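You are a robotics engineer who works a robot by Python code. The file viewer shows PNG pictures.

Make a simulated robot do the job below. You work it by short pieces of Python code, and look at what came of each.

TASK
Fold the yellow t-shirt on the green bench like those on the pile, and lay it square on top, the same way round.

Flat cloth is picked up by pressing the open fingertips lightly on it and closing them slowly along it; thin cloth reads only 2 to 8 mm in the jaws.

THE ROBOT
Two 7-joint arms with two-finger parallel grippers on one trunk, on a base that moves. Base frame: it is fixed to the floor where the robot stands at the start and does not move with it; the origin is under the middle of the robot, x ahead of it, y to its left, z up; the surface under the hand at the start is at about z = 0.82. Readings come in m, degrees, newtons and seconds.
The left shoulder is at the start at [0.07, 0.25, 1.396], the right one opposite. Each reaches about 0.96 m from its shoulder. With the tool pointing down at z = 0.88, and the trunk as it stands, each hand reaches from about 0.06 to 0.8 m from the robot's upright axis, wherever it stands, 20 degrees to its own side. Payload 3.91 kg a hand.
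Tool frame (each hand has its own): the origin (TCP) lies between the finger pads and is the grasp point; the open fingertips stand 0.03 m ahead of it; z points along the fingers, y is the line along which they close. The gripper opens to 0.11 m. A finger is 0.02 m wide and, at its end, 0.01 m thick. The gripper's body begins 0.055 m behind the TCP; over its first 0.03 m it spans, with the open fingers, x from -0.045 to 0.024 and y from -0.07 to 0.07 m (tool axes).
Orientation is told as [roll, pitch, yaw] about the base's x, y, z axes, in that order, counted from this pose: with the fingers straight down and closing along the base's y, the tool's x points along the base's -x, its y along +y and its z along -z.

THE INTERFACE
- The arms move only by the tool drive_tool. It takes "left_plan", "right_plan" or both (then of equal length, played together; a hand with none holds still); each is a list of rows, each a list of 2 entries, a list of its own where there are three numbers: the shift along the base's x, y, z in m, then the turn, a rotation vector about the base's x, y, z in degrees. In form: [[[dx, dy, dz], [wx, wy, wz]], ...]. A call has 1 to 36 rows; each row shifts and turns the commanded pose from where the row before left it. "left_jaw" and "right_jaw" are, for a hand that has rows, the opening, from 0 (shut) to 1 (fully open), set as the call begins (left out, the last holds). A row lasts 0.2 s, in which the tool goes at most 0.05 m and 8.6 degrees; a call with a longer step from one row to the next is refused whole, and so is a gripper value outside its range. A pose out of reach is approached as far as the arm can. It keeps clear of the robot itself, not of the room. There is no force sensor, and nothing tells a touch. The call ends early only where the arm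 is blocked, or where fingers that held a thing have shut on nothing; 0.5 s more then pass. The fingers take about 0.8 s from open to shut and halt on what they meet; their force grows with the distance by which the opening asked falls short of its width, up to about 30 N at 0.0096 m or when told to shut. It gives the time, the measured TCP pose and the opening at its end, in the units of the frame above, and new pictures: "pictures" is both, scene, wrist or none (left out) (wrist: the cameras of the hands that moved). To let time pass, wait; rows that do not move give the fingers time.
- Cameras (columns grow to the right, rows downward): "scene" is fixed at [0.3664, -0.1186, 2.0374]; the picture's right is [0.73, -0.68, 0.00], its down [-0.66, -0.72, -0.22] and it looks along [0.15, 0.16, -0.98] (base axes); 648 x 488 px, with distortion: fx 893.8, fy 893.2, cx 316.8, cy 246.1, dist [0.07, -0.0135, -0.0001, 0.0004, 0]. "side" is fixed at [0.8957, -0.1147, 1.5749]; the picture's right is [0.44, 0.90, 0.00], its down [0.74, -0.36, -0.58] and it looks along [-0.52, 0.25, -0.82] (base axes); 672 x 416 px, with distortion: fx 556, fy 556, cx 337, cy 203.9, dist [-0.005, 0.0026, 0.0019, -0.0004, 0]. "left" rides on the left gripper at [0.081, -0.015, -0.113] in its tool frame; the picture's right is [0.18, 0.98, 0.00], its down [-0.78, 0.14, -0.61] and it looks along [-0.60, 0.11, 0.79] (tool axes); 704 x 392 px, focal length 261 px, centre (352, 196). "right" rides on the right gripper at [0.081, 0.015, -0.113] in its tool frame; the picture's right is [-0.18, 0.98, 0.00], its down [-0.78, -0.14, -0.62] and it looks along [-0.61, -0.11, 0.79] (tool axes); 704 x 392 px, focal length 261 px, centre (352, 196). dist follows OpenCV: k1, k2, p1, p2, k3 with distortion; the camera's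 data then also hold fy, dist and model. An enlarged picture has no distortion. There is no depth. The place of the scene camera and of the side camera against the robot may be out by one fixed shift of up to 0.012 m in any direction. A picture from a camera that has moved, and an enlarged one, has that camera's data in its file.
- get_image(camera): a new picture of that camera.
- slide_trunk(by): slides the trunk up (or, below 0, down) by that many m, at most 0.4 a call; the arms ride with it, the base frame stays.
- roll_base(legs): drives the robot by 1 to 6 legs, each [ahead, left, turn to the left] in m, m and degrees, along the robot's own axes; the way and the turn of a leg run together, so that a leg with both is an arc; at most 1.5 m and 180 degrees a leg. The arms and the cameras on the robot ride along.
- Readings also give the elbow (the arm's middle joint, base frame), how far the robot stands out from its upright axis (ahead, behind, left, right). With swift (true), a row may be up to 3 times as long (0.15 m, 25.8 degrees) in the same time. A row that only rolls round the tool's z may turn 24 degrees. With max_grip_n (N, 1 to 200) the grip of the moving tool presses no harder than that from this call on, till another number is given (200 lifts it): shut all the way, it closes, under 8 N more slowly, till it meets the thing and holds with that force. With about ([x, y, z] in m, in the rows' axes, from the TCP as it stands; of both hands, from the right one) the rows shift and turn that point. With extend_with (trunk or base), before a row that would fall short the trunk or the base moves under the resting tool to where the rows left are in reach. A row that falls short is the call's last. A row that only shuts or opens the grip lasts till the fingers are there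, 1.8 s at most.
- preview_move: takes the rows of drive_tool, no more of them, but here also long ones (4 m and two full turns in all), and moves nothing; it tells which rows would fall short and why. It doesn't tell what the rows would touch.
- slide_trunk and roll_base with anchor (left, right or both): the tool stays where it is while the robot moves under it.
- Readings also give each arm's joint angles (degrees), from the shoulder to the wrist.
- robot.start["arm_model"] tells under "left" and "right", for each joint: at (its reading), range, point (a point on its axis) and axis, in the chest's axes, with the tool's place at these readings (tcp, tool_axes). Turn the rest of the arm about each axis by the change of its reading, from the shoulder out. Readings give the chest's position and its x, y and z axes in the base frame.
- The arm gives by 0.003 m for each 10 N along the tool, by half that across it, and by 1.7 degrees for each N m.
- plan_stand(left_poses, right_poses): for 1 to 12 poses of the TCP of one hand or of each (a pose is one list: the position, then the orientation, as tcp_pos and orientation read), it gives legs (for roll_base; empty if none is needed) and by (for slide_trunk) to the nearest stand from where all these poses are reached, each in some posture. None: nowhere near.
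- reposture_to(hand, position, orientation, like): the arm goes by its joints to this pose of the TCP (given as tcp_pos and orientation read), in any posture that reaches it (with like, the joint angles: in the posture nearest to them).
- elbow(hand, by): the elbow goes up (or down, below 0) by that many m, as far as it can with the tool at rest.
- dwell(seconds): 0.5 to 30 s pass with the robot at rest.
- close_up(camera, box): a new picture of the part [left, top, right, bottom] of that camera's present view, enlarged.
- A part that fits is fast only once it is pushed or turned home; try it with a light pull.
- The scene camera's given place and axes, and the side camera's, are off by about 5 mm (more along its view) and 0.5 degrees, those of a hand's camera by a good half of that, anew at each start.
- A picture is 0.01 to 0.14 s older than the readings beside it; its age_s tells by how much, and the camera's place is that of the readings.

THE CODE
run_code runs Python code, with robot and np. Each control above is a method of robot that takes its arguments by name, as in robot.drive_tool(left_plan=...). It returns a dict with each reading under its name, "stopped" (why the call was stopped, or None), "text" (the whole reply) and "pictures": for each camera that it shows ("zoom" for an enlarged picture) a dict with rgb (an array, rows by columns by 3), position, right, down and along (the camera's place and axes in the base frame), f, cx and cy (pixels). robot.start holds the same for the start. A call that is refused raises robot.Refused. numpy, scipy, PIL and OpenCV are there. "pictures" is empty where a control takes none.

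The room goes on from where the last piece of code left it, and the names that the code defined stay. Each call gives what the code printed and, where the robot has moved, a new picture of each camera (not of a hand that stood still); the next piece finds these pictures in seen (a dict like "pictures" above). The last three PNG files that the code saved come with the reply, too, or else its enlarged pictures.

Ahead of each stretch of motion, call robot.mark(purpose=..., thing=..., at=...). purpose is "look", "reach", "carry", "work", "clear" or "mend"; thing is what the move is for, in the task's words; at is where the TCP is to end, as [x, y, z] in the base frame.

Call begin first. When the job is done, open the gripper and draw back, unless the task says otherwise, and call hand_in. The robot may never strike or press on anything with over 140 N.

Request:
begin()

```text
The code runs in /workdir/runs/start0.
t: 0.0
left_tcp_pos: [0.6308, 0.2922, 1.1158]
left_orientation: [-0.2, -0.4, 0.3]
left_grip_width: 0.1101
left_joint angles: [44.1, 31.2, -30.2, 92.2, 48.2, -115.3, 30.2]
left_elbow: [0.324, 0.449, 1.1592]
right_tcp_pos: [0.3989, -0.1465, 1.1356]
right_orientation: [0.1, -0.3, 0.1]
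right_grip_width: 0.1101
right_joint angles: [70.6, 44.1, -82.0, 132.8, -104.5, 95.1, -93.1]
right_elbow: [0.3548, -0.514, 1.2989]
trunk travel left (down, up): [-0.831, 0.109]
robot x, y, heading: [0.002, -0.0034, 0.2]
stands out: [0.68, 0.29, 0.54, 0.59]
chest position: [0.0051, 0.0, 1.3959]
chest axes: [[1.0, 0.0, -0.0038], [0.0, 1.0, -0.0001], [0.0038, 0.0001, 1.0]]
at 0 s; pictures: scene, right, left, side
```

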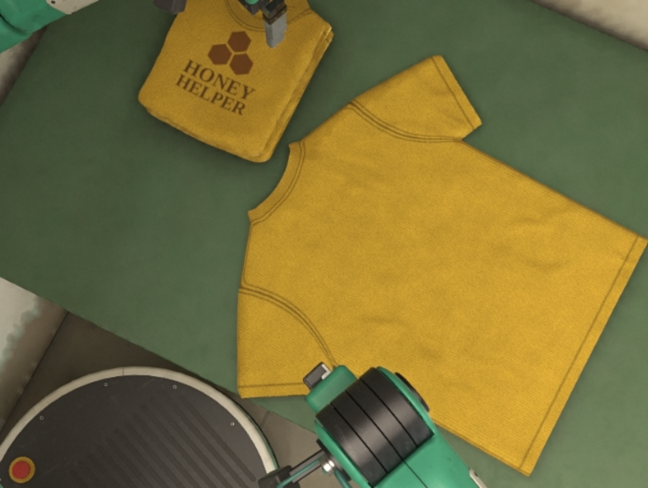

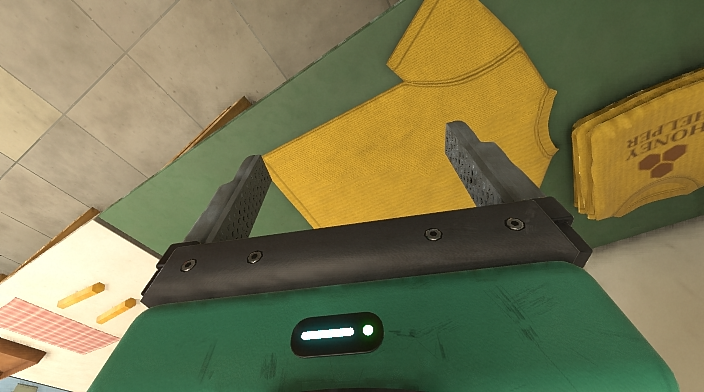

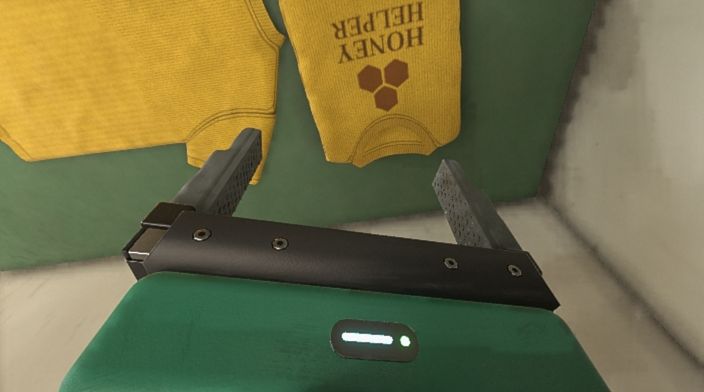

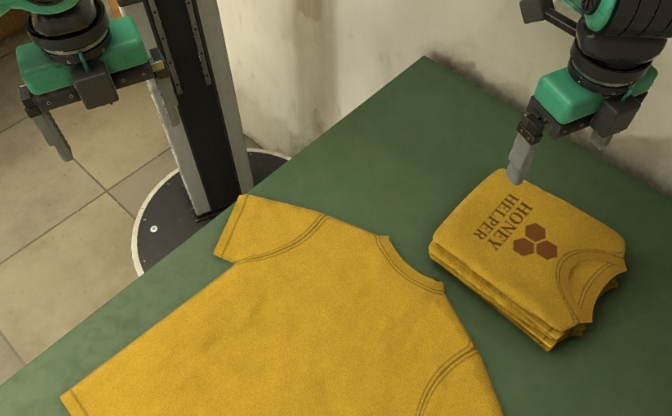

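```python
import numpy as np, cv2
from PIL import Image
S=robot.start
print(S.keys())
for k,v in S['pictures'].items():
    print(k,{a:(b if a!='rgb' else b.shape) for a,b in v.items()})
print(S['arm_model'])
def save(p,name,scale=1):
    im=Image.fromarray(p['rgb'] if isinstance(p,dict) else p)
    if scale!=1: im=im.resize((int(im.width*scale),int(im.height*scale)),Image.LANCZOS)
    im.save(name)
z=robot.close_up(camera='side',box=[400,140,660,380]); save(z['pictures']['zoom'],'a.png'); z1=z['pictures']['zoom']
print({a:(b if a!='rgb' else b.shape) for a,b in z1.items()})
z=robot.close_up(camera='scene',box=[110,0,370,195]); save(z['pictures']['zoom'],'b.png'); z2=z['pictures']['zoom']
z=robot.close_up(camera='right',box=[540,40,704,240]); save(z['pictures']['zoom'],'c.png'); z3=z['pictures']['zoom']
```

```text
dict_keys(['stopped', 'text', 't', 'left_tcp_pos', 'left_orientation', 'left_grip_width', 'left_joint angles', 'left_elbow', 'right_tcp_pos', 'right_orientation', 'right_grip_width', 'right_joint angles', 'right_elbow', 'trunk travel left (down, up)', 'robot x, y, heading', 'stands out', 'chest position', 'chest axes', 'pictures', 'arm_model'])
scene {'position': array([ 0.3664, -0.1186,  2.0374]), 'right': array([ 0.7334, -0.6798,  0.    ]), 'down': array([-0.6637, -0.716 , -0.2164]), 'along': array([ 0.1471,  0.1587, -0.9763]), 'f': 893.8, 'cx': 316.8, 'cy': 246.1, 'fy': 893.2, 'dist': array([ 0.07  , -0.0135, -0.0001,  0.0004,  0.    ]), 'model': 'radial', 'age_s': 0.039, 'rgb': (488, 648, 3)}
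right {'position': array([ 0.3173, -0.1327,  1.2477]), 'right': array([0.1752, 0.9845, 0.0021]), 'down': array([ 0.7729, -0.1389,  0.6191]), 'along': array([ 0.6098, -0.1069, -0.7853]), 'f': 260.9, 'cx': 352.0, 'cy': 196.0, 'age_s': 0.049, 'rgb': (392, 704, 3)}
left {'position': array([0.5498, 0.278 , 1.2279]), 'right': array([-0.1839,  0.9829, -0.0036]), 'down': array([0.7709, 0.1465, 0.62  ]), 'along': array([ 0.6099,  0.1113, -0.7846]), 'f': 260.9, 'cx': 352.0, 'cy': 196.0, 'age_s': 0.024, 'rgb': (392, 704, 3)}
side {'position': array([ 0.8957, -0.1147,  1.5749]), 'right': array([0.4358, 0.9001, 0.    ]), 'down': array([ 0.736 , -0.3564, -0.5756]), 'along': array([-0.5181,  0.2508, -0.8177]), 'f': 556.0, 'cx': 337.0, 'cy': 203.9, 'fy': 556.0, 'dist': array([-0.005 ,  0.0026,  0.0019, -0.0004,  0.    ]), 'model': 'radial', 'age_s': 0.032, 'rgb': (416, 672, 3)}
{'left': {'at': [44.08, 31.24, -30.2, 92.19, 48.18, -115.33, 30.22], 'range': [[-66.0, 170.0], [-23.0, 147.0], [-147.0, 147.0], [2.0, 144.0], [-164.0, 164.0], [-115.0, 115.0], [-172.0, 172.0]], 'point': [[0.0647, 0.1743, 0.0006], [0.0647, 0.2499, 0.0006], [0.1364, 0.3121, -0.0728], [0.3196, 0.4487, -0.2358], [0.4242, 0.4055, -0.1957], [0.6198, 0.2924, -0.085], [0.6205, 0.2923, -0.14]], 'axis': [[0.0, -1.0, -0.0001], [0.7158, -0.0001, 0.6983], [-0.5971, -0.5187, 0.6119], [-0.0471, -0.7389, -0.6722], [-0.7775, 0.4496, -0.4398], [-0.4988, -0.8667, -0.0044], [-0.0137, 0.0028, 0.9999]], 'slides': [False, False, False, False, False, False, False], 'tcp': [0.6224, 0.2919, -0.275], 'tool_axes': [[-0.9999, -0.0052, -0.0136], [-0.0052, 1.0, -0.0029], [0.0137, -0.0028, -0.9999]]}, 'right': {'at': [70.58, 44.13, -81.99, 132.81, -104.53, 95.1, -93.13], 'range': [[-66.0, 170.0], [-23.0, 147.0], [-147.0, 147.0], [2.0, 144.0], [-164.0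, 164.0], [-115.0, 115.0], [-172.0, 172.0]], 'point': [[0.0648, -0.1745, 0.0006], [0.0648, -0.2501, 0.0006], [0.1461, -0.3337, -0.0278], [0.3498, -0.5144, -0.0958], [0.3752, -0.3972, -0.0898], [0.388, -0.147, -0.067], [0.3887, -0.1469, -0.122]], 'axis': [[0.0, -1.0, -0.0001], [-0.329, 0.0001, -0.9443], [0.6778, -0.6963, -0.2362], [0.2342, -0.1001, 0.967], [0.0507, 0.9946, 0.0907], [-0.9986, 0.052, -0.0123], [0.0124, 0.0011, -0.9999]], 'slides': [False, False, False, False, False, False, False], 'tcp': [0.3903, -0.1468, -0.257], 'tool_axes': [[-0.9999, -0.0025, -0.0124], [-0.0025, 1.0, 0.0011], [0.0124, 0.0011, -0.9999]]}}
{'position': array([ 0.8957, -0.1147,  1.5749]), 'right': array([0.4358, 0.9001, 0.    ]), 'down': array([ 0.736 , -0.3564, -0.5756]), 'along': array([-0.5181,  0.2508, -0.8177]), 'f': 962.6, 'cx': 77.6, 'cy': 111.4, 'age_s': 0.032, 'rgb': (416, 672, 3)}
at 0 s; pictures: a.png, b.png, c.png
```

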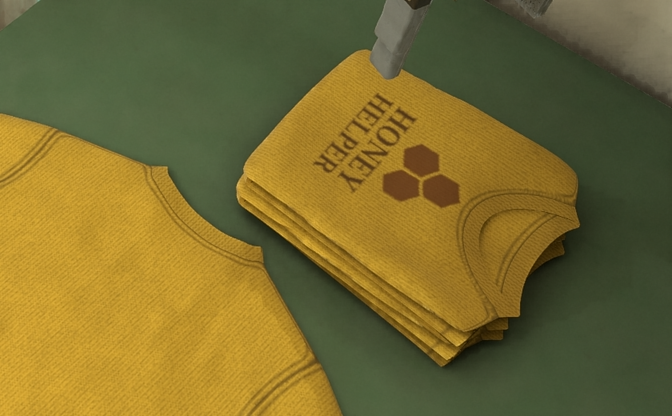

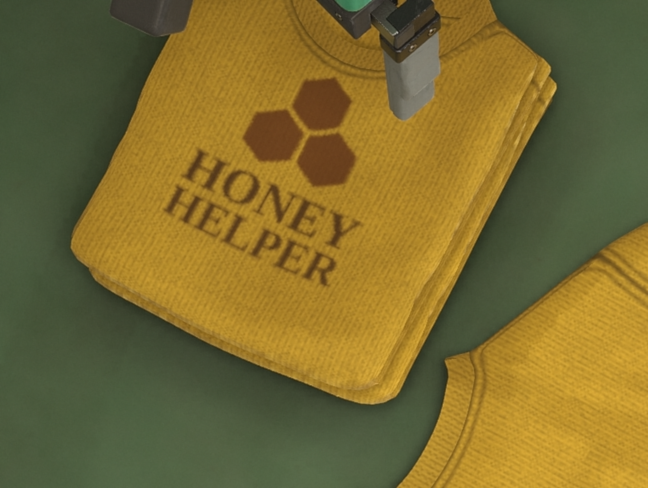

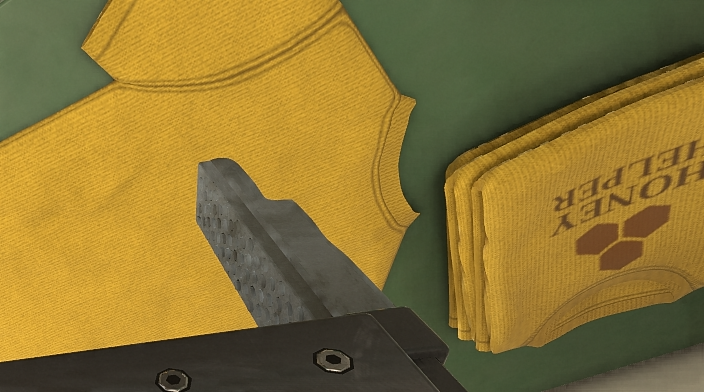

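```python
def ray(p,u,v):
    fx=p['f']; fy=p.get('fy',fx)
    if 'dist' in p:
        K=np.array([[fx,0,p['cx']],[0,fy,p['cy']],[0,0,1]])
        xy=cv2.undistortPoints(np.array([[[u,v]]],float),K,np.array(p['dist'],float))[0,0]
    else: xy=np.array([(u-p['cx'])/fx,(v-p['cy'])/fy])
    d=np.array(p['along'])+xy[0]*np.array(p['right'])+xy[1]*np.array(p['down'])
    return np.array(p['position'],float),d/np.linalg.norm(d)
def hit(p,u,v,z):
    o,d=ray(p,u,v); return o+d*(z-o[2])/d[2]
def proj(p,P):
    P=np.asarray(P,float); d=P-np.array(p['position'])
    w=d@np.array(p['along']); x=d@np.array(p['right'])/w; y=d@np.array(p['down'])/w
    if 'dist' in p:
        k1,k2,p1,p2,k3=p['dist']; r=x*x+y*y; s=1+k1*r+k2*r*r+k3*r**3
        x,y=x*s+2*p1*x*y+p2*(r+2*x*x), y*s+p1*(r+2*y*y)+2*p2*x*y
    u=p['f']*x+p['cx']; v=p.get('fy',p['f'])*y+p['cy']
    u=np.where(w>0,u,-1e4)
    return np.stack([u,v],-1)
def tri(obs):
    A=np.zeros((3,3));b=np.zeros(3);R=[]
    for p,u,v in obs:
        o,d=ray(p,u,v); M=np.eye(3)-np.outer(d,d);A+=M;b+=M@o;R.append((M,o))
    X=np.linalg.solve(A,b); return X,[round(float(np.linalg.norm(M@(X-o))),4) for M,o in R]
def ortho(p,z,x0=0.1,x1=1.0,y0=-0.7,y1=0.6,res=0.001,grid=True,step=0.1):
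    # image: up=+x, left=+y
    xs=np.arange(x1,x0,-res); ys=np.arange(y1,y0,-res)
    X,Y=np.meshgrid(xs,ys,indexing='ij'); P=np.stack([X,Y,np.full_like(X,z)],-1)
    uv=proj(p,P).astype(np.float32)
    im=cv2.remap(np.ascontiguousarray(p['rgb']),uv[...,0],uv[...,1],cv2.INTER_CUBIC)
    if grid:
        ov=im.copy()
        for x in np.arange(np.ceil(x0/step)*step,x1,step):
            r=int(round((x1-x)/res)); cv2.line(ov,(0,r),(im.shape[1],r),(255,255,255),1); cv2.putText(im,'%.2f'%x,(2,r-2),0,0.45,(255,255,255),1);cv2.putText(ov,'%.2f'%x,(2,r-2),0,0.45,(255,255,255),1)
        for y in np.arange(np.ceil(y0/step)*step,y1,step):
            c=int(round((y1-y)/res)); cv2.line(ov,(c,0),(c,im.shape[0]),(255,255,255),1); cv2.putText(im,'%.2f'%y,(c+2,12),0,0.45,(255,255,255),1);cv2.putText(ov,'%.2f'%y,(c+2,12),0,0.45,(255,255,255),1)
        im=cv2.addWeighted(im,0.7,ov,0.3,0)
    return im
P0=S['pictures']
save(ortho(P0['scene'],0.82),'a.png'); save(ortho(P0['side'],0.82),'b.png');save(ortho(P0['right'],0.82),'c.png')
sc,sd,rt,lf=P0['scene'],P0['side'],P0['right'],P0['left']
print(tri([(sc,249,212),(sd,388,236),(rt,557,91)]))
print(tri([(sc,289,144),(sd,443,283),(rt,559,150),(lf,284,38)]))
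print(tri([(sc,239,397),(sd,241,195)]))
print(tri([(sc,528,475),(sd,60,396),(rt,262,156)]))
```

```text
(array([0.50687504, 0.17443579, 0.81012891]), [0.0108, 0.0084, 0.0043])
(array([0.61698824, 0.20311124, 0.82093045]), [0.013, 0.0058, 0.0057, 0.007])
(array([ 0.33190533, -0.01132308,  0.82209059]), [0.0092, 0.0092])
(array([ 0.53759665, -0.34453824,  0.81251428]), [0.0116, 0.0101, 0.0067])
at 0 s; pictures: a.png, b.png, c.png
```

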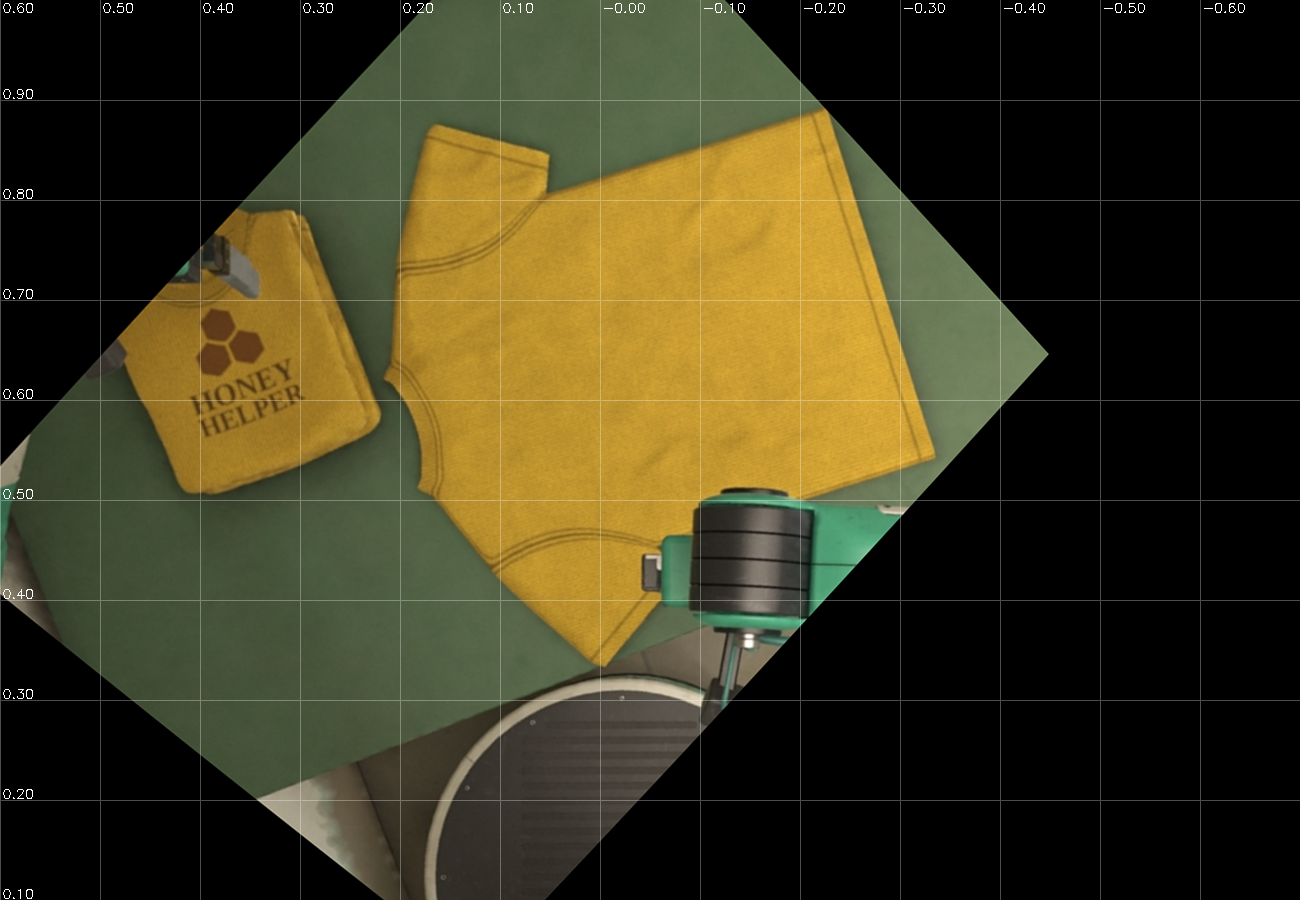

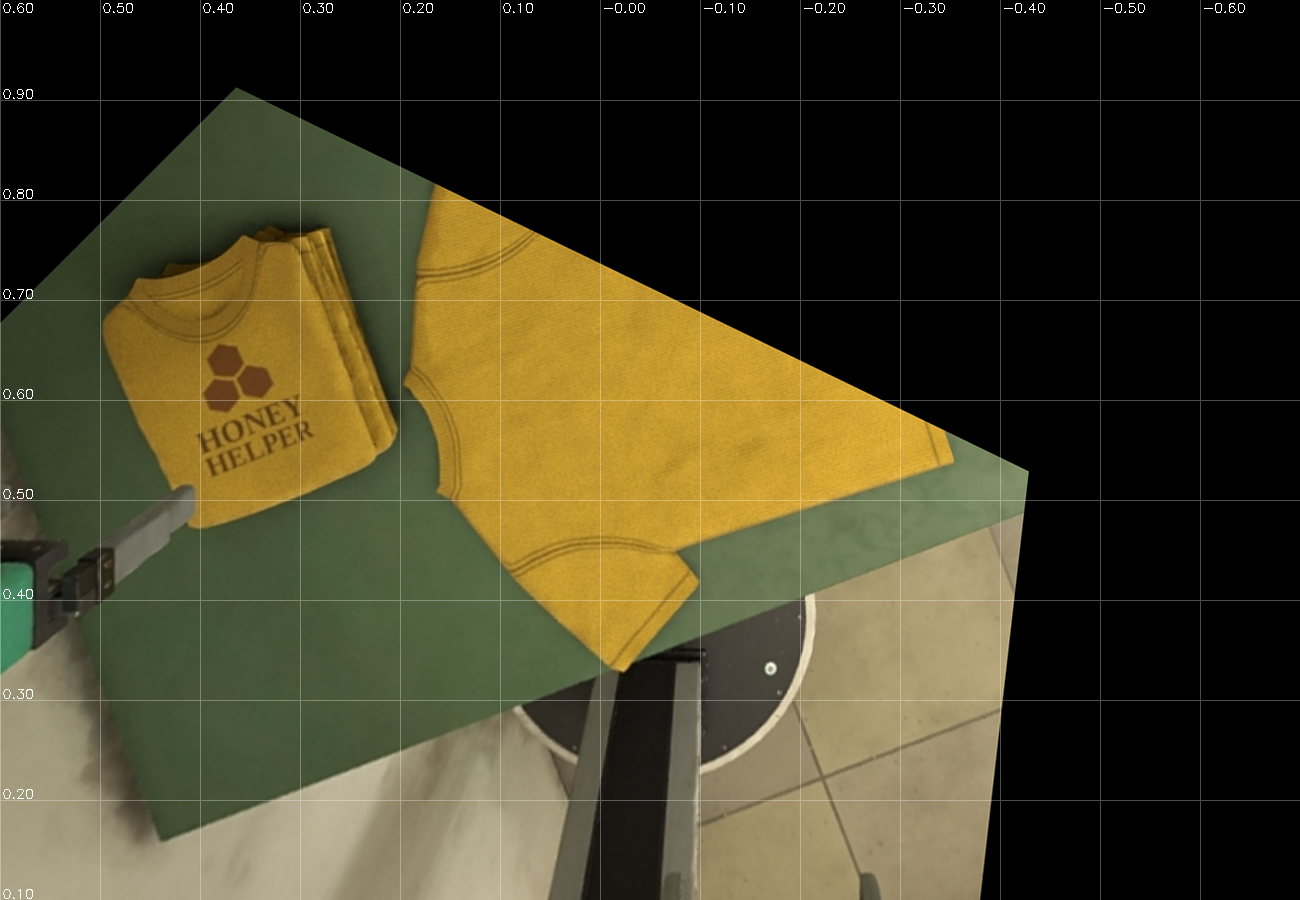

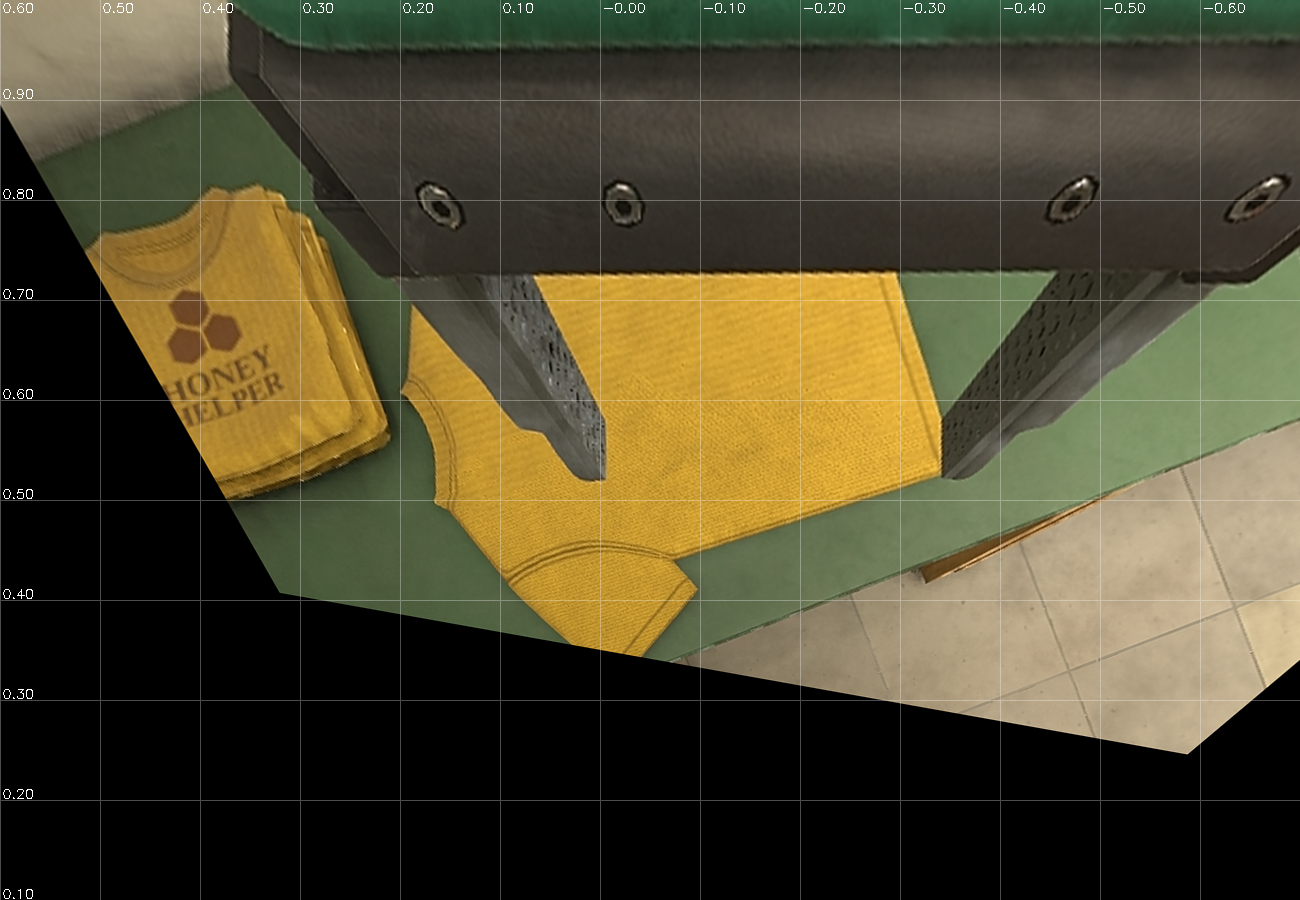

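```python
z=robot.close_up(camera='side',box=[490,270,640,363]); save(z['pictures']['zoom'],'a.png',1.6)
z=robot.close_up(camera='side',box=[410,210,540,330]); save(z['pictures']['zoom'],'b.png',1.6)
z=robot.close_up(camera='right',box=[560,90,660,230]); save(z['pictures']['zoom'],'c.png',1.6)
```

```text
at 0 s; pictures: a.png, b.png, c.png
```

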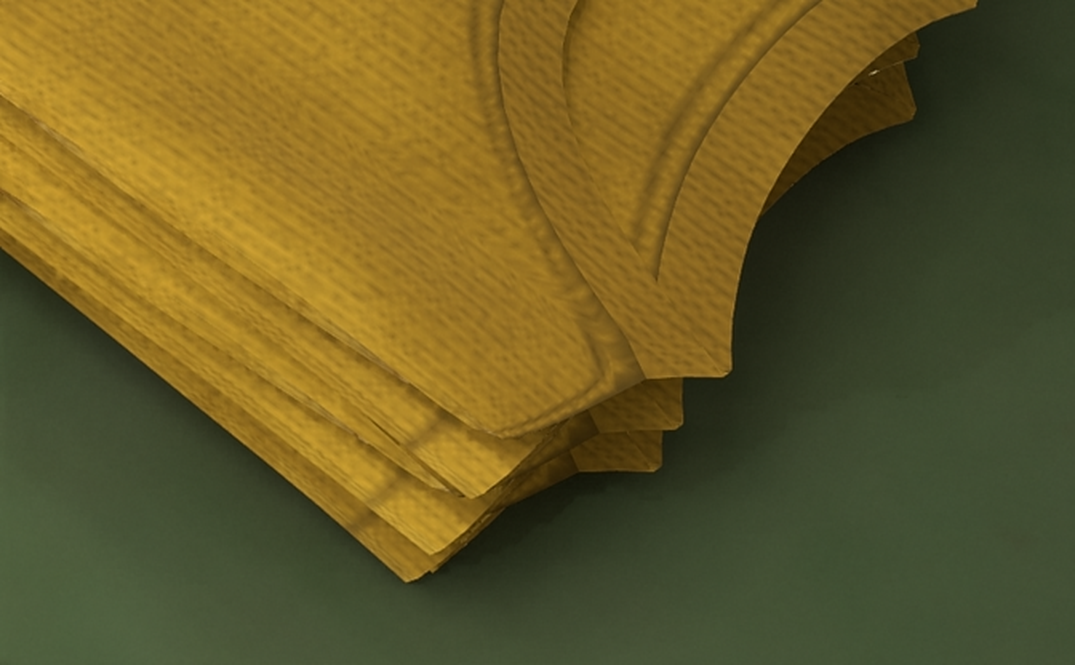

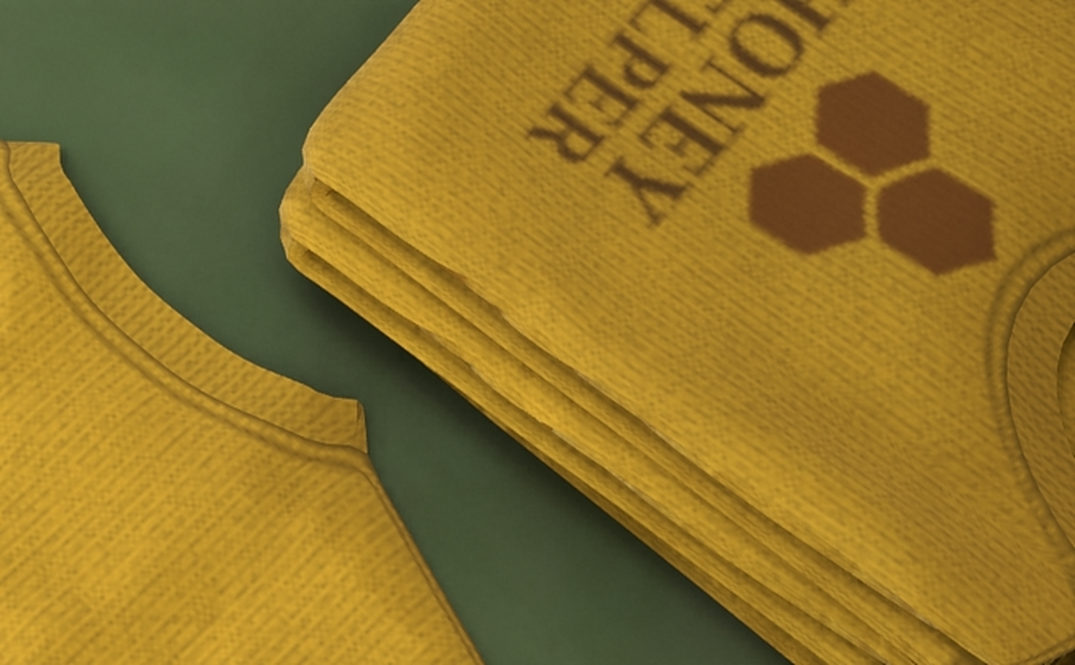

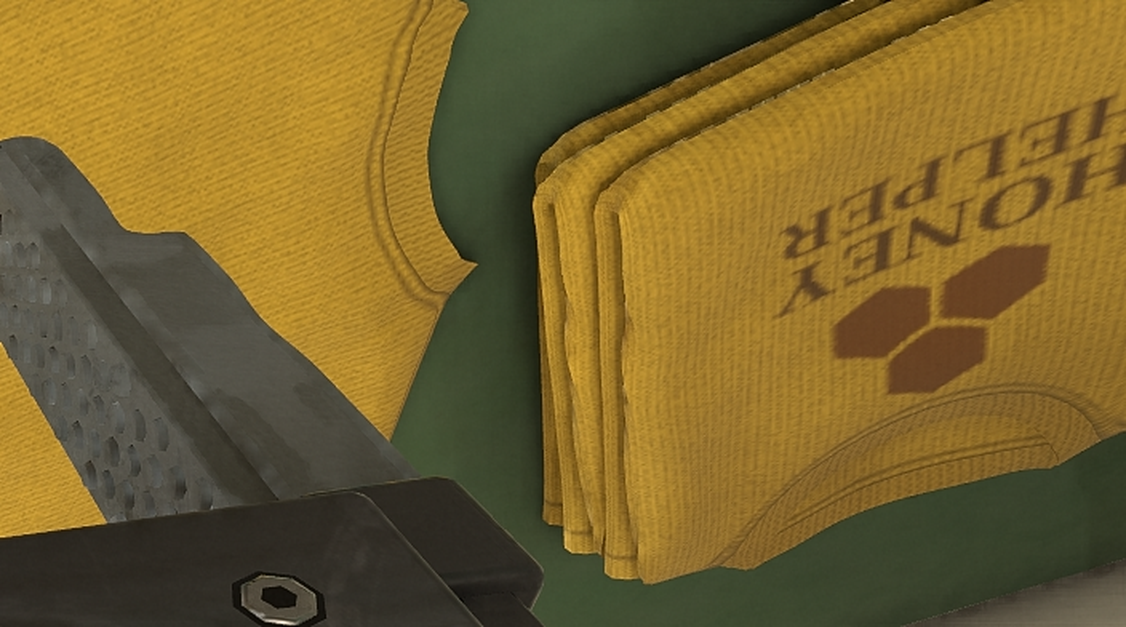

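```python
z=robot.close_up(camera='left',box=[230,0,530,180]); save(z['pictures']['zoom'],'a.png',1.6)
save(ortho(P0['left'],0.82,0.3,1.2,-0.4,0.8),'b.png')
z=robot.close_up(camera='scene',box=[220,0,350,170]); save(z['pictures']['zoom'],'c.png',1.6)
```

```text
at 0 s; pictures: a.png, b.png, c.png
```

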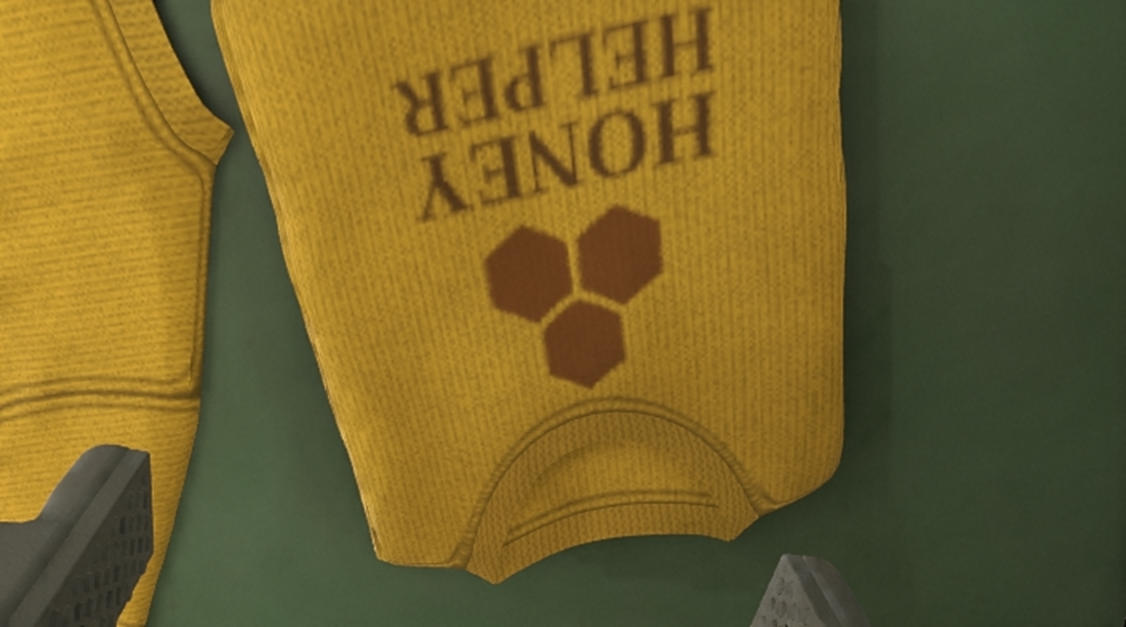

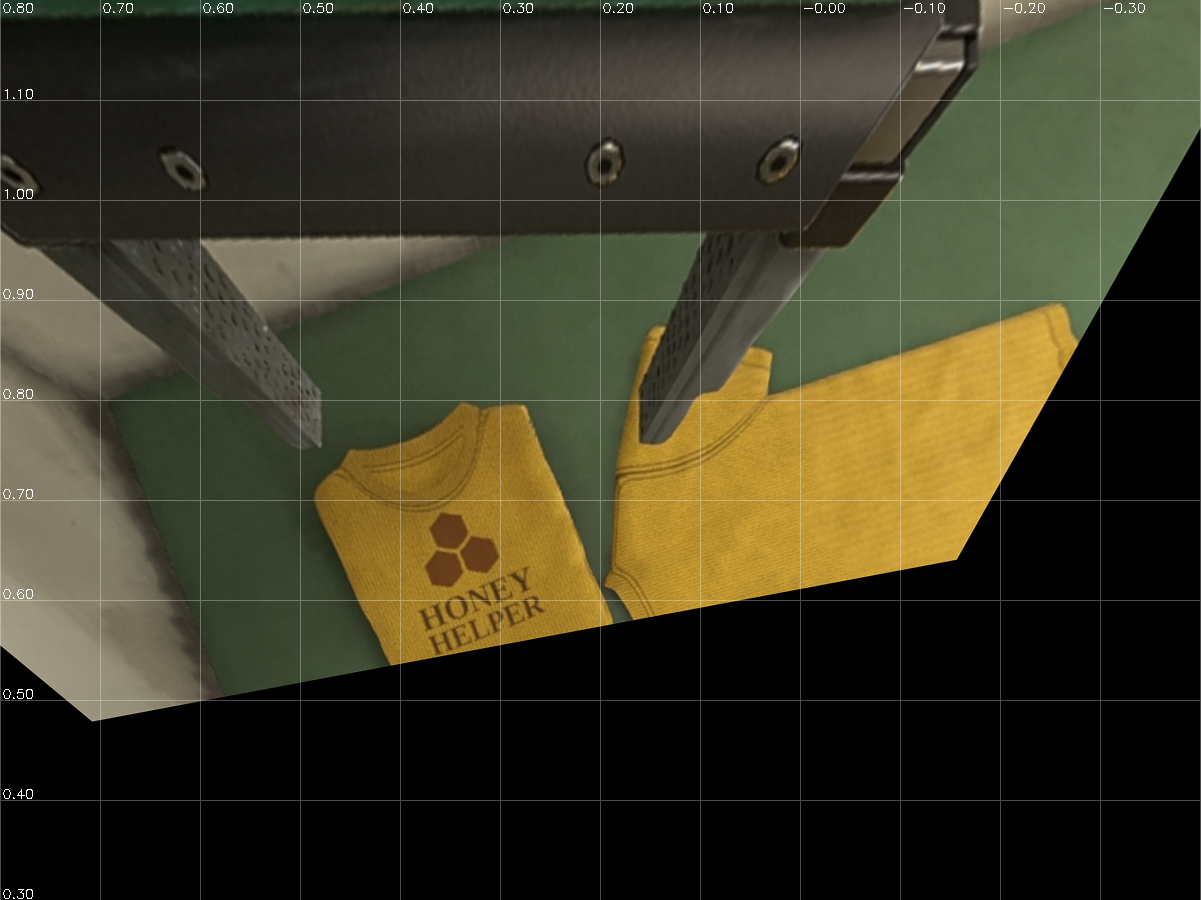

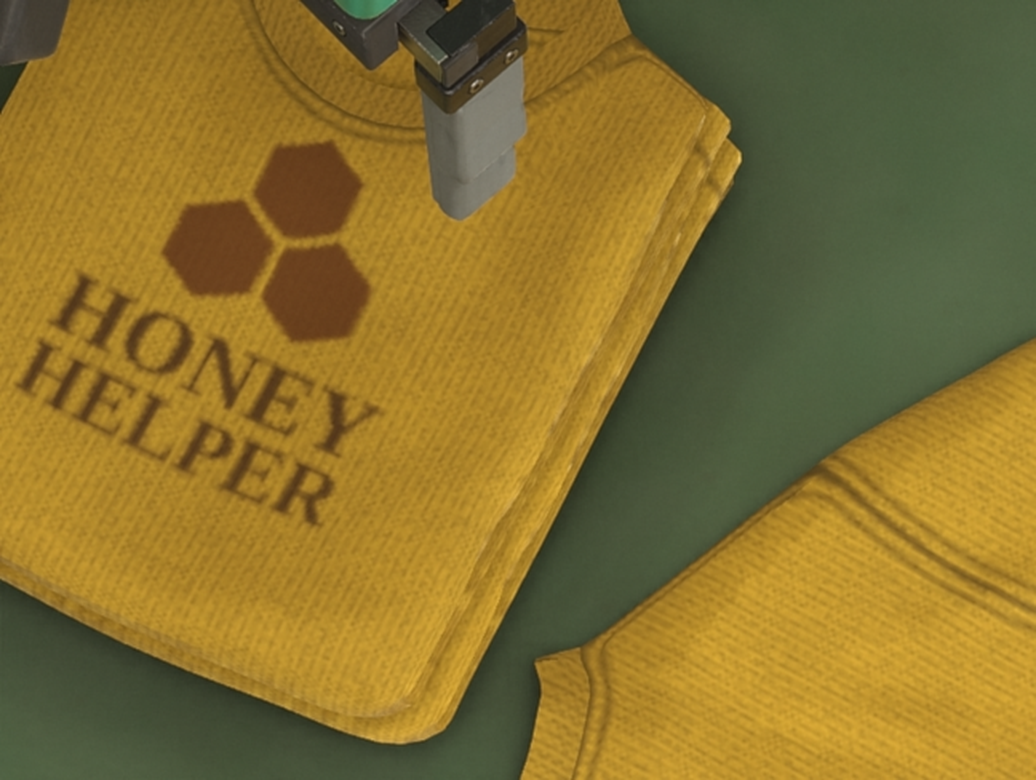

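```python
from scipy.optimize import least_squares
from scipy.spatial.transform import Rotation as Rot
def o2p(p,c,r,x1=1.0,y1=0.6): return proj(p,[x1-r*.001,y1-c*.001,0.82])
obs={'scene':dict(cn=(417,488),cf=(384,378),sn=(493,568),sf=(398,268),tn=(605,667),hn=(936,458),hf=(826,109),tf=(432,124),lf=(550,154),af=(547,195)),
'side':dict(cn=(437,492),cf=(404,383),sn=(511,571),sf=(416,275),tn=(624,672),hn=(955,461),ln=(699,581),an=(677,551)),
'right':dict(cn=(435,503),cf=(401,393),sn=(509,584),hn=(942,474),ln=(697,590),an=(675,560)),
'left':dict(cf=(604,584),sf=(616,474),lf=(772,352),af=(770,395),hf=(1061,302))}
O=[]
for c,d in obs.items():
    for k,(a,b) in d.items():
        O.append((c,k,o2p(P0[c],a,b,*((1.2,0.8) if c=='left' else (1.0,0.6)))))
# hexagon centroids
def hexes(p):
    im=p['rgb'].astype(float); m=((im[...,0]>70)&(im[...,1]<0.66*im[...,0])&(im[...,2]<70)&(im[...,0]<150)).astype(np.uint8)
    m=cv2.morphologyEx(m,cv2.MORPH_OPEN,np.ones((3,3),np.uint8))
    n,l,st,ce=cv2.connectedComponentsWithStats(m,connectivity=4)
    return [(ce[i].round(1),st[i,4]) for i in range(1,n) if st[i,4]>50]
for c in P0: print(c,hexes(P0[c]))
hx={'scene':dict(h1=(217,326),h2=(213,359),h3=(246,347)),'side':dict(h1=(225,361),h2=(222,395),h3=(255,381)),'right':dict(h1=(188,310),h2=(186,346),h3=(223,331)),'left':dict(h1=(448,531),h2=(443,568),h3=(480,554))}
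for c,d in hx.items():
    for k,(a,b) in d.items():
        O.append((c,k,o2p(P0[c],a,b,*((1.2,0.8) if c=='left' else (1.0,0.6)))))
keys=sorted({k for _,k,_ in O}); cams=['scene','side','right','left']
def corr(p,x):
    q=dict(p); R=Rot.from_rotvec(x[3:6]).as_matrix()
    q['position']=np.array(p['position'])+x[:3]
    for a in('right','down','along'): q[a]=R@np.array(p[a])
    return q
def unpack(x):
    C={c:corr(P0[c],x[6*i:6*i+6]) for i,c in enumerate(cams)}
    pts={k:np.array([x[26+2*j],x[27+2*j],x[25] if k in('h1','h2','h3') else x[24]]) for j,k in enumerate(keys)}
    return C,pts
def res(x):
    C,pts=unpack(x); r=[]
    for c,k,uv in O: r+=list((proj(C[c],pts[k])-uv)/0.7)
    for i,c in enumerate(cams):
        sp,sr=(0.007,0.4) if i<2 else (0.003,0.25)
        r+=list(x[6*i:6*i+3]/sp)+list(np.degrees(x[6*i+3:6*i+6])/sr)
    r.append((x[24]-0.822)/0.005)
    return np.array(r)
x0=np.zeros(26+2*len(keys)); x0[24]=.82;x0[25]=.86
for j,k in enumerate(keys):
    c,_,uv=[o for o in O if o[1]==k][0]; x0[26+2*j:28+2*j]=hit(P0[c],*uv,.82)[:2]
so=least_squares(res,x0); C0,pts=unpack(so.x); CX={c:so.x[6*i:6*i+6] for i,c in enumerate(cams)}
np.set_printoptions(precision=4,suppress=True,linewidth=160)
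print(so.cost,so.x[24:26]); 
for c in cams: print(c,CX[c][:3],np.degrees(CX[c][3:]))
for k in keys: print(k,pts[k])
print('wall/floor',hit(C0['scene'],68,312,0),hit(C0['scene'],20,362,0))
print('bench corner',hit(C0['side'],424,56,.82),hit(C0['side'],672,190,.82),hit(C0['left'],540,197,.82),hit(C0['left'],598,0,.82),hit(C0['left'],0,271,.82))
print('front edge',hit(C0['side'],0,385,.82),hit(C0['right'],97,218,.82))
```

```text
scene [(array([238.8,  41. ]), np.int32(326)), (array([219.4,  54. ]), np.int32(330)), (array([240.8,  63.9]), np.int32(332)), (array([ 20.7, 469.5]), np.int32(298))]
right [(array([673.8, 152.7]), np.int32(198)), (array([649.4, 161.7]), np.int32(195)), (array([661.5, 168.6]), np.int32(157)), (array([ 20.7, 350.5]), np.int32(499))]
left [(array([395.8,  72.5]), np.int32(466)), (array([369.7,  78.2]), np.int32(464)), (array([385.6,  98.1]), np.int32(401))]
side [(array([534.9, 232. ]), np.int32(254)), (array([523.3, 246.5]), np.int32(256)), (array([546.5, 249.6]), np.int32(275))]
29.01796321982775 [0.8195 0.8719]
scene [-0.0051 -0.0063  0.0012] [-0.4595  0.1813  0.2081]
side [-0.0052 -0.0011  0.0002] [ 0.3446 -0.0436  0.1307]
right [0.0022 0.0015 0.0055] [-0.4554 -0.1219  0.001 ]
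left [-0.0003 -0.0001 -0.0048] [ 0.5448  0.4141 -0.1284]
af [0.7954 0.0384 0.8195]
an [ 0.4445 -0.0754  0.8195]
cf [0.6116 0.2002 0.8195]
cn [0.5019 0.1664 0.8195]
h1 [0.6495 0.3457 0.8719]
h2 [0.618  0.349  0.8719]
h3 [0.6305 0.3173 0.8719]
hf [ 0.8827 -0.241   0.8195]
hn [ 0.5347 -0.3515  0.8195]
lf [0.8367 0.036  0.8195]
ln [ 0.4143 -0.0976  0.8195]
sf [0.7201 0.1877 0.8195]
sn [0.4215 0.0916 0.8195]
tf [0.8651 0.1533 0.8195]
tn [ 0.3233 -0.0214  0.8195]
wall/floor [0.138  0.4616 0.    ] [-0.0119  0.4461  0.    ]
bench corner [0.1527 0.4426 0.82  ] [0.6303 0.6482 0.82  ] [0.7956 0.7047 0.82  ] [0.501  0.5826 0.82  ] [ 1.2463 -0.4818  0.82  ]
front edge [ 0.4847 -0.4198  0.82  ] [ 0.6212 -0.78    0.82  ]
at 0 s; pictures: none, as the robot has not moved
```

```python
z=robot.close_up(camera='scene',box=[0,240,330,488]); save(z['pictures']['zoom'],'a.png',1.5)
z=robot.close_up(camera='side',box=[60,0,480,290]); save(z['pictures']['zoom'],'b.png',1.5)
z=robot.close_up(camera='right',box=[0,40,340,300]); save(z['pictures']['zoom'],'c.png',1.5)
```

```text
at 0 s; pictures: a.png, b.png, c.png
```

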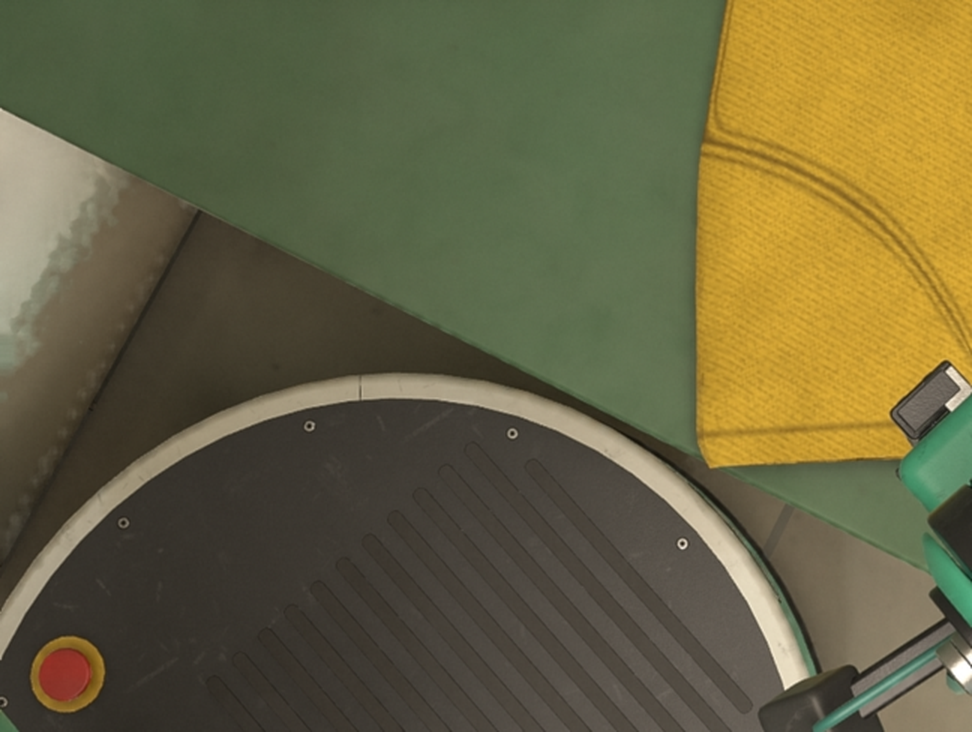

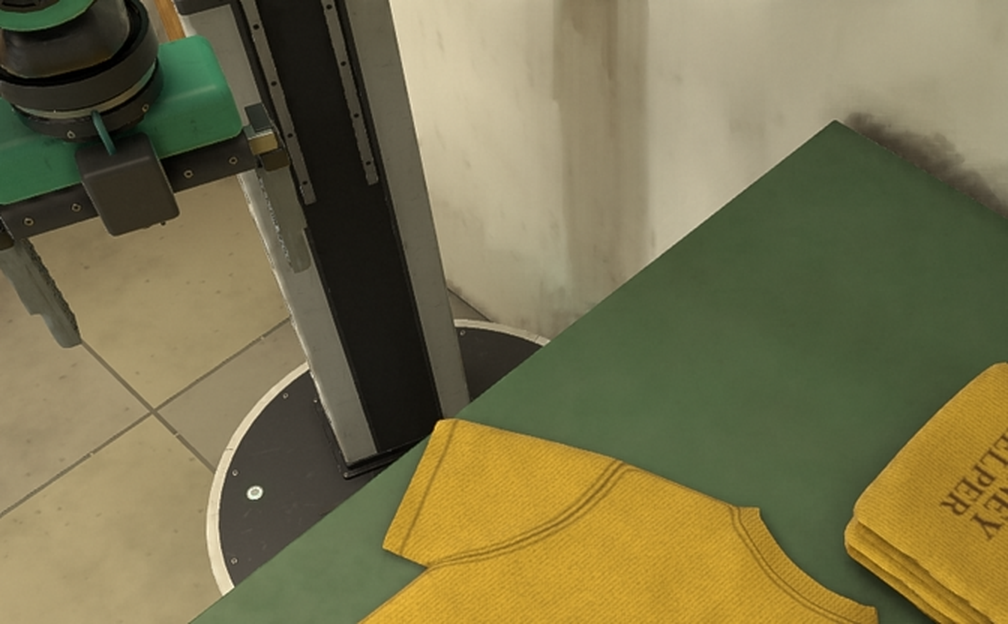

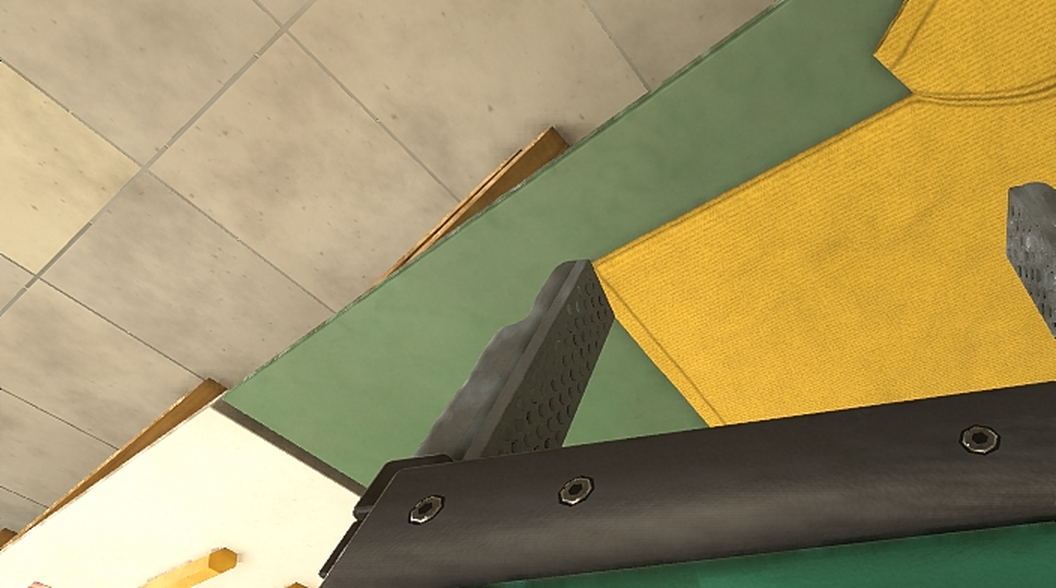

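```python
TH=np.arctan2(*(pts['hf']-pts['hn'])[[1,0]]); U=np.array([np.cos(TH),np.sin(TH),0]); V=np.array([-np.sin(TH),np.cos(TH),0]); Z=np.array([0,0,1.])
def W(u,v,z): return u*U+v*V+z*Z
def uvz(P): P=np.asarray(P); return np.stack([P@U,P@V,P[...,2]],-1)
print(np.degrees(TH))
for k in keys: print(k,uvz(pts[k]))
def orth(p,z,u0,u1,v0,v1,res=0.0005,step=0.05,grid=True,marks=()):
    us=np.arange(u1,u0,-res); vs=np.arange(v1,v0,-res)
    A,B=np.meshgrid(us,vs,indexing='ij'); P=A[...,None]*U+B[...,None]*V+z*Z
    uv=proj(p,P).astype(np.float32)
    im=cv2.remap(np.ascontiguousarray(p['rgb']),uv[...,0],uv[...,1],cv2.INTER_CUBIC)
    if grid:
        ov=im.copy()
        for x in np.arange(np.ceil(u0/step)*step,u1,step):
            r=int(round((u1-x)/res)); cv2.line(ov,(0,r),(im.shape[1],r),(255,255,255),1)
            for q in(im,ov): cv2.putText(q,'%.2f'%x,(2,r-2),0,0.4,(255,255,255),1)
        for y in np.arange(np.ceil(v0/step)*step,v1,step):
            c=int(round((v1-y)/res)); cv2.line(ov,(c,0),(c,im.shape[0]),(255,255,255),1)
            for q in(im,ov): cv2.putText(q,'%.2f'%y,(c+2,12),0,0.4,(255,255,255),1)
        im=cv2.addWeighted(im,0.75,ov,0.25,0)
    for m in marks: cv2.circle(im,(int((v1-m[1])/res),int((u1-m[0])/res)),3,(255,0,0),-1)
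    return im
ims=[orth(C0[c],0.868,0.52,0.87,-0.03,0.27) for c in cams]
save(np.hstack(ims[:2]),'a.png'); save(np.hstack(ims[2:]),'b.png')
print(uvz(hit(C0['right'],247,97,0)))
```

```text
17.61296705225564
af [ 0.7698 -0.2041  0.8195]
an [ 0.4009 -0.2064  0.8195]
cf [0.6435 0.0057 0.8195]
cn [0.5287 0.0068 0.8195]
h1 [0.7237 0.133  0.8719]
h2 [0.6946 0.1457 0.8719]
h3 [0.6969 0.1116 0.8719]
hf [ 0.7684 -0.4968  0.8195]
hn [ 0.4033 -0.4968  0.8195]
lf [ 0.8084 -0.2188  0.8195]
ln [ 0.3654 -0.2184  0.8195]
sf [ 0.7432 -0.039   0.8195]
sn [ 0.4295 -0.0402  0.8195]
tf [ 0.871  -0.1157  0.8195]
tn [ 0.3017 -0.1182  0.8195]
[ 0.3854 -0.8528  0.    ]
at 0 s; pictures: a.png, b.png
```

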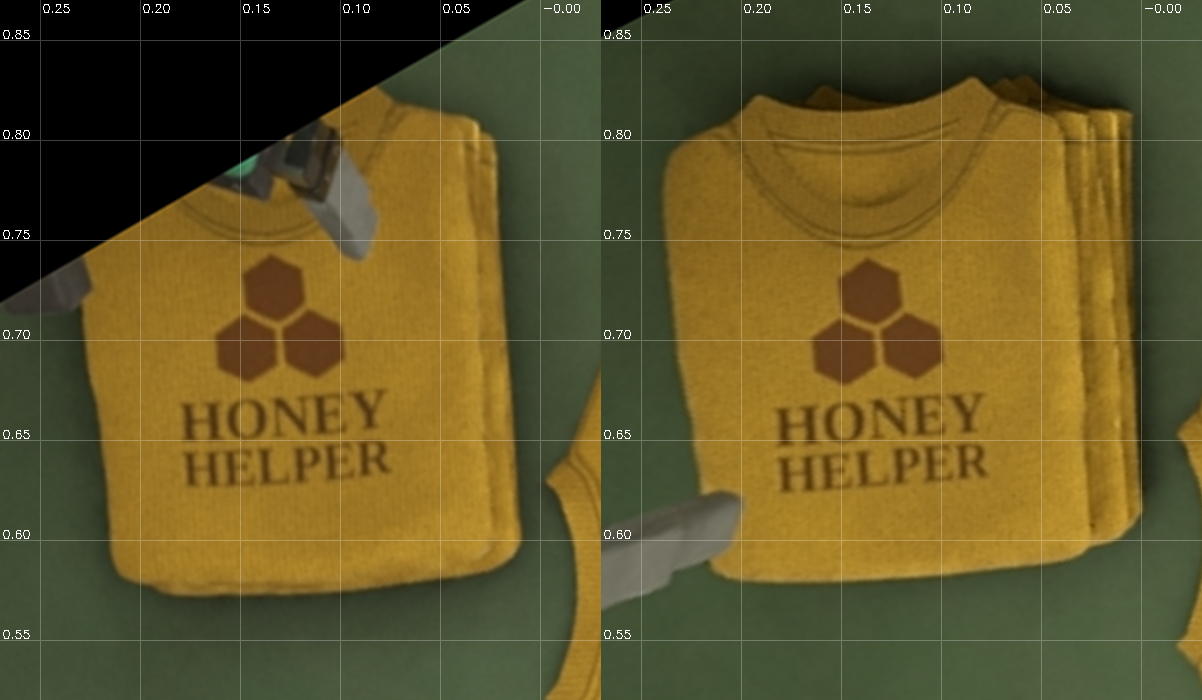

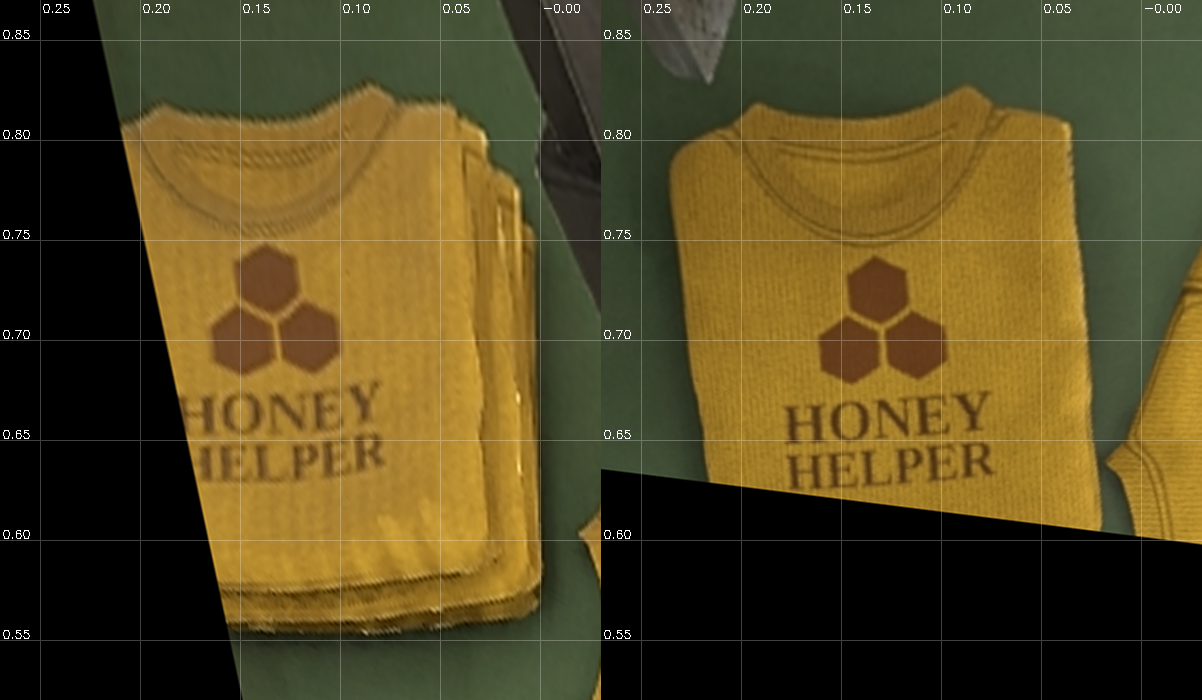

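```python
R0=np.diag([-1.,1,-1])
def o2R(o): return Rot.from_euler('xyz',o,degrees=True).as_matrix()@R0
def R2o(R): return Rot.from_matrix(R@R0.T).as_euler('xyz',degrees=True)
def rv(axis,deg): return Rot.from_rotvec(np.asarray(axis,float)*np.radians(deg)).as_matrix()
def ori(yaw=0,lu=0,lv=0):
    # yaw from the shirt's u axis; lu: body leans toward +u; lv: body leans toward +v
    return rv(-U,lv)@rv(V,lu)@rv(Z,np.degrees(TH)+yaw)@R0
def tip2tcp(p,R): return np.asarray(p)-0.03*R[:,2]
def pose(u,v,z,R): return list(tip2tcp(W(u,v,z),R))+list(R2o(R))
UC=0.586; VH=-0.4968
L=[pose(UC-.245,VH+.365,.82,ori()),pose(UC+.245,VH+.365,.82,ori()),pose(UC+.05,VH+.365,.83,ori(0,35)),pose(UC+.07,VH+.02,.82,ori()),pose(.81,.2,.88,ori(90))]
Rr=[pose(UC-.17,VH+.03,.82,ori()),pose(UC+.17,VH+.03,.82,ori()),pose(UC-.07,VH+.47,.83,ori()),pose(.81,.06,.88,ori(90))]
print(robot.plan_stand(left_poses=L,right_poses=Rr)['text'])
print(robot.plan_stand(left_poses=L[:3],right_poses=Rr[:2])['text'])
import inspect
print([a for a in dir(robot) if not a.startswith('_')])
```

```text
legs: None
by: None
legs: [[0.3, 0.0, 0.0]]
by: 0.0
['Refused', 'start']
at 0 s; pictures: scene, side
```

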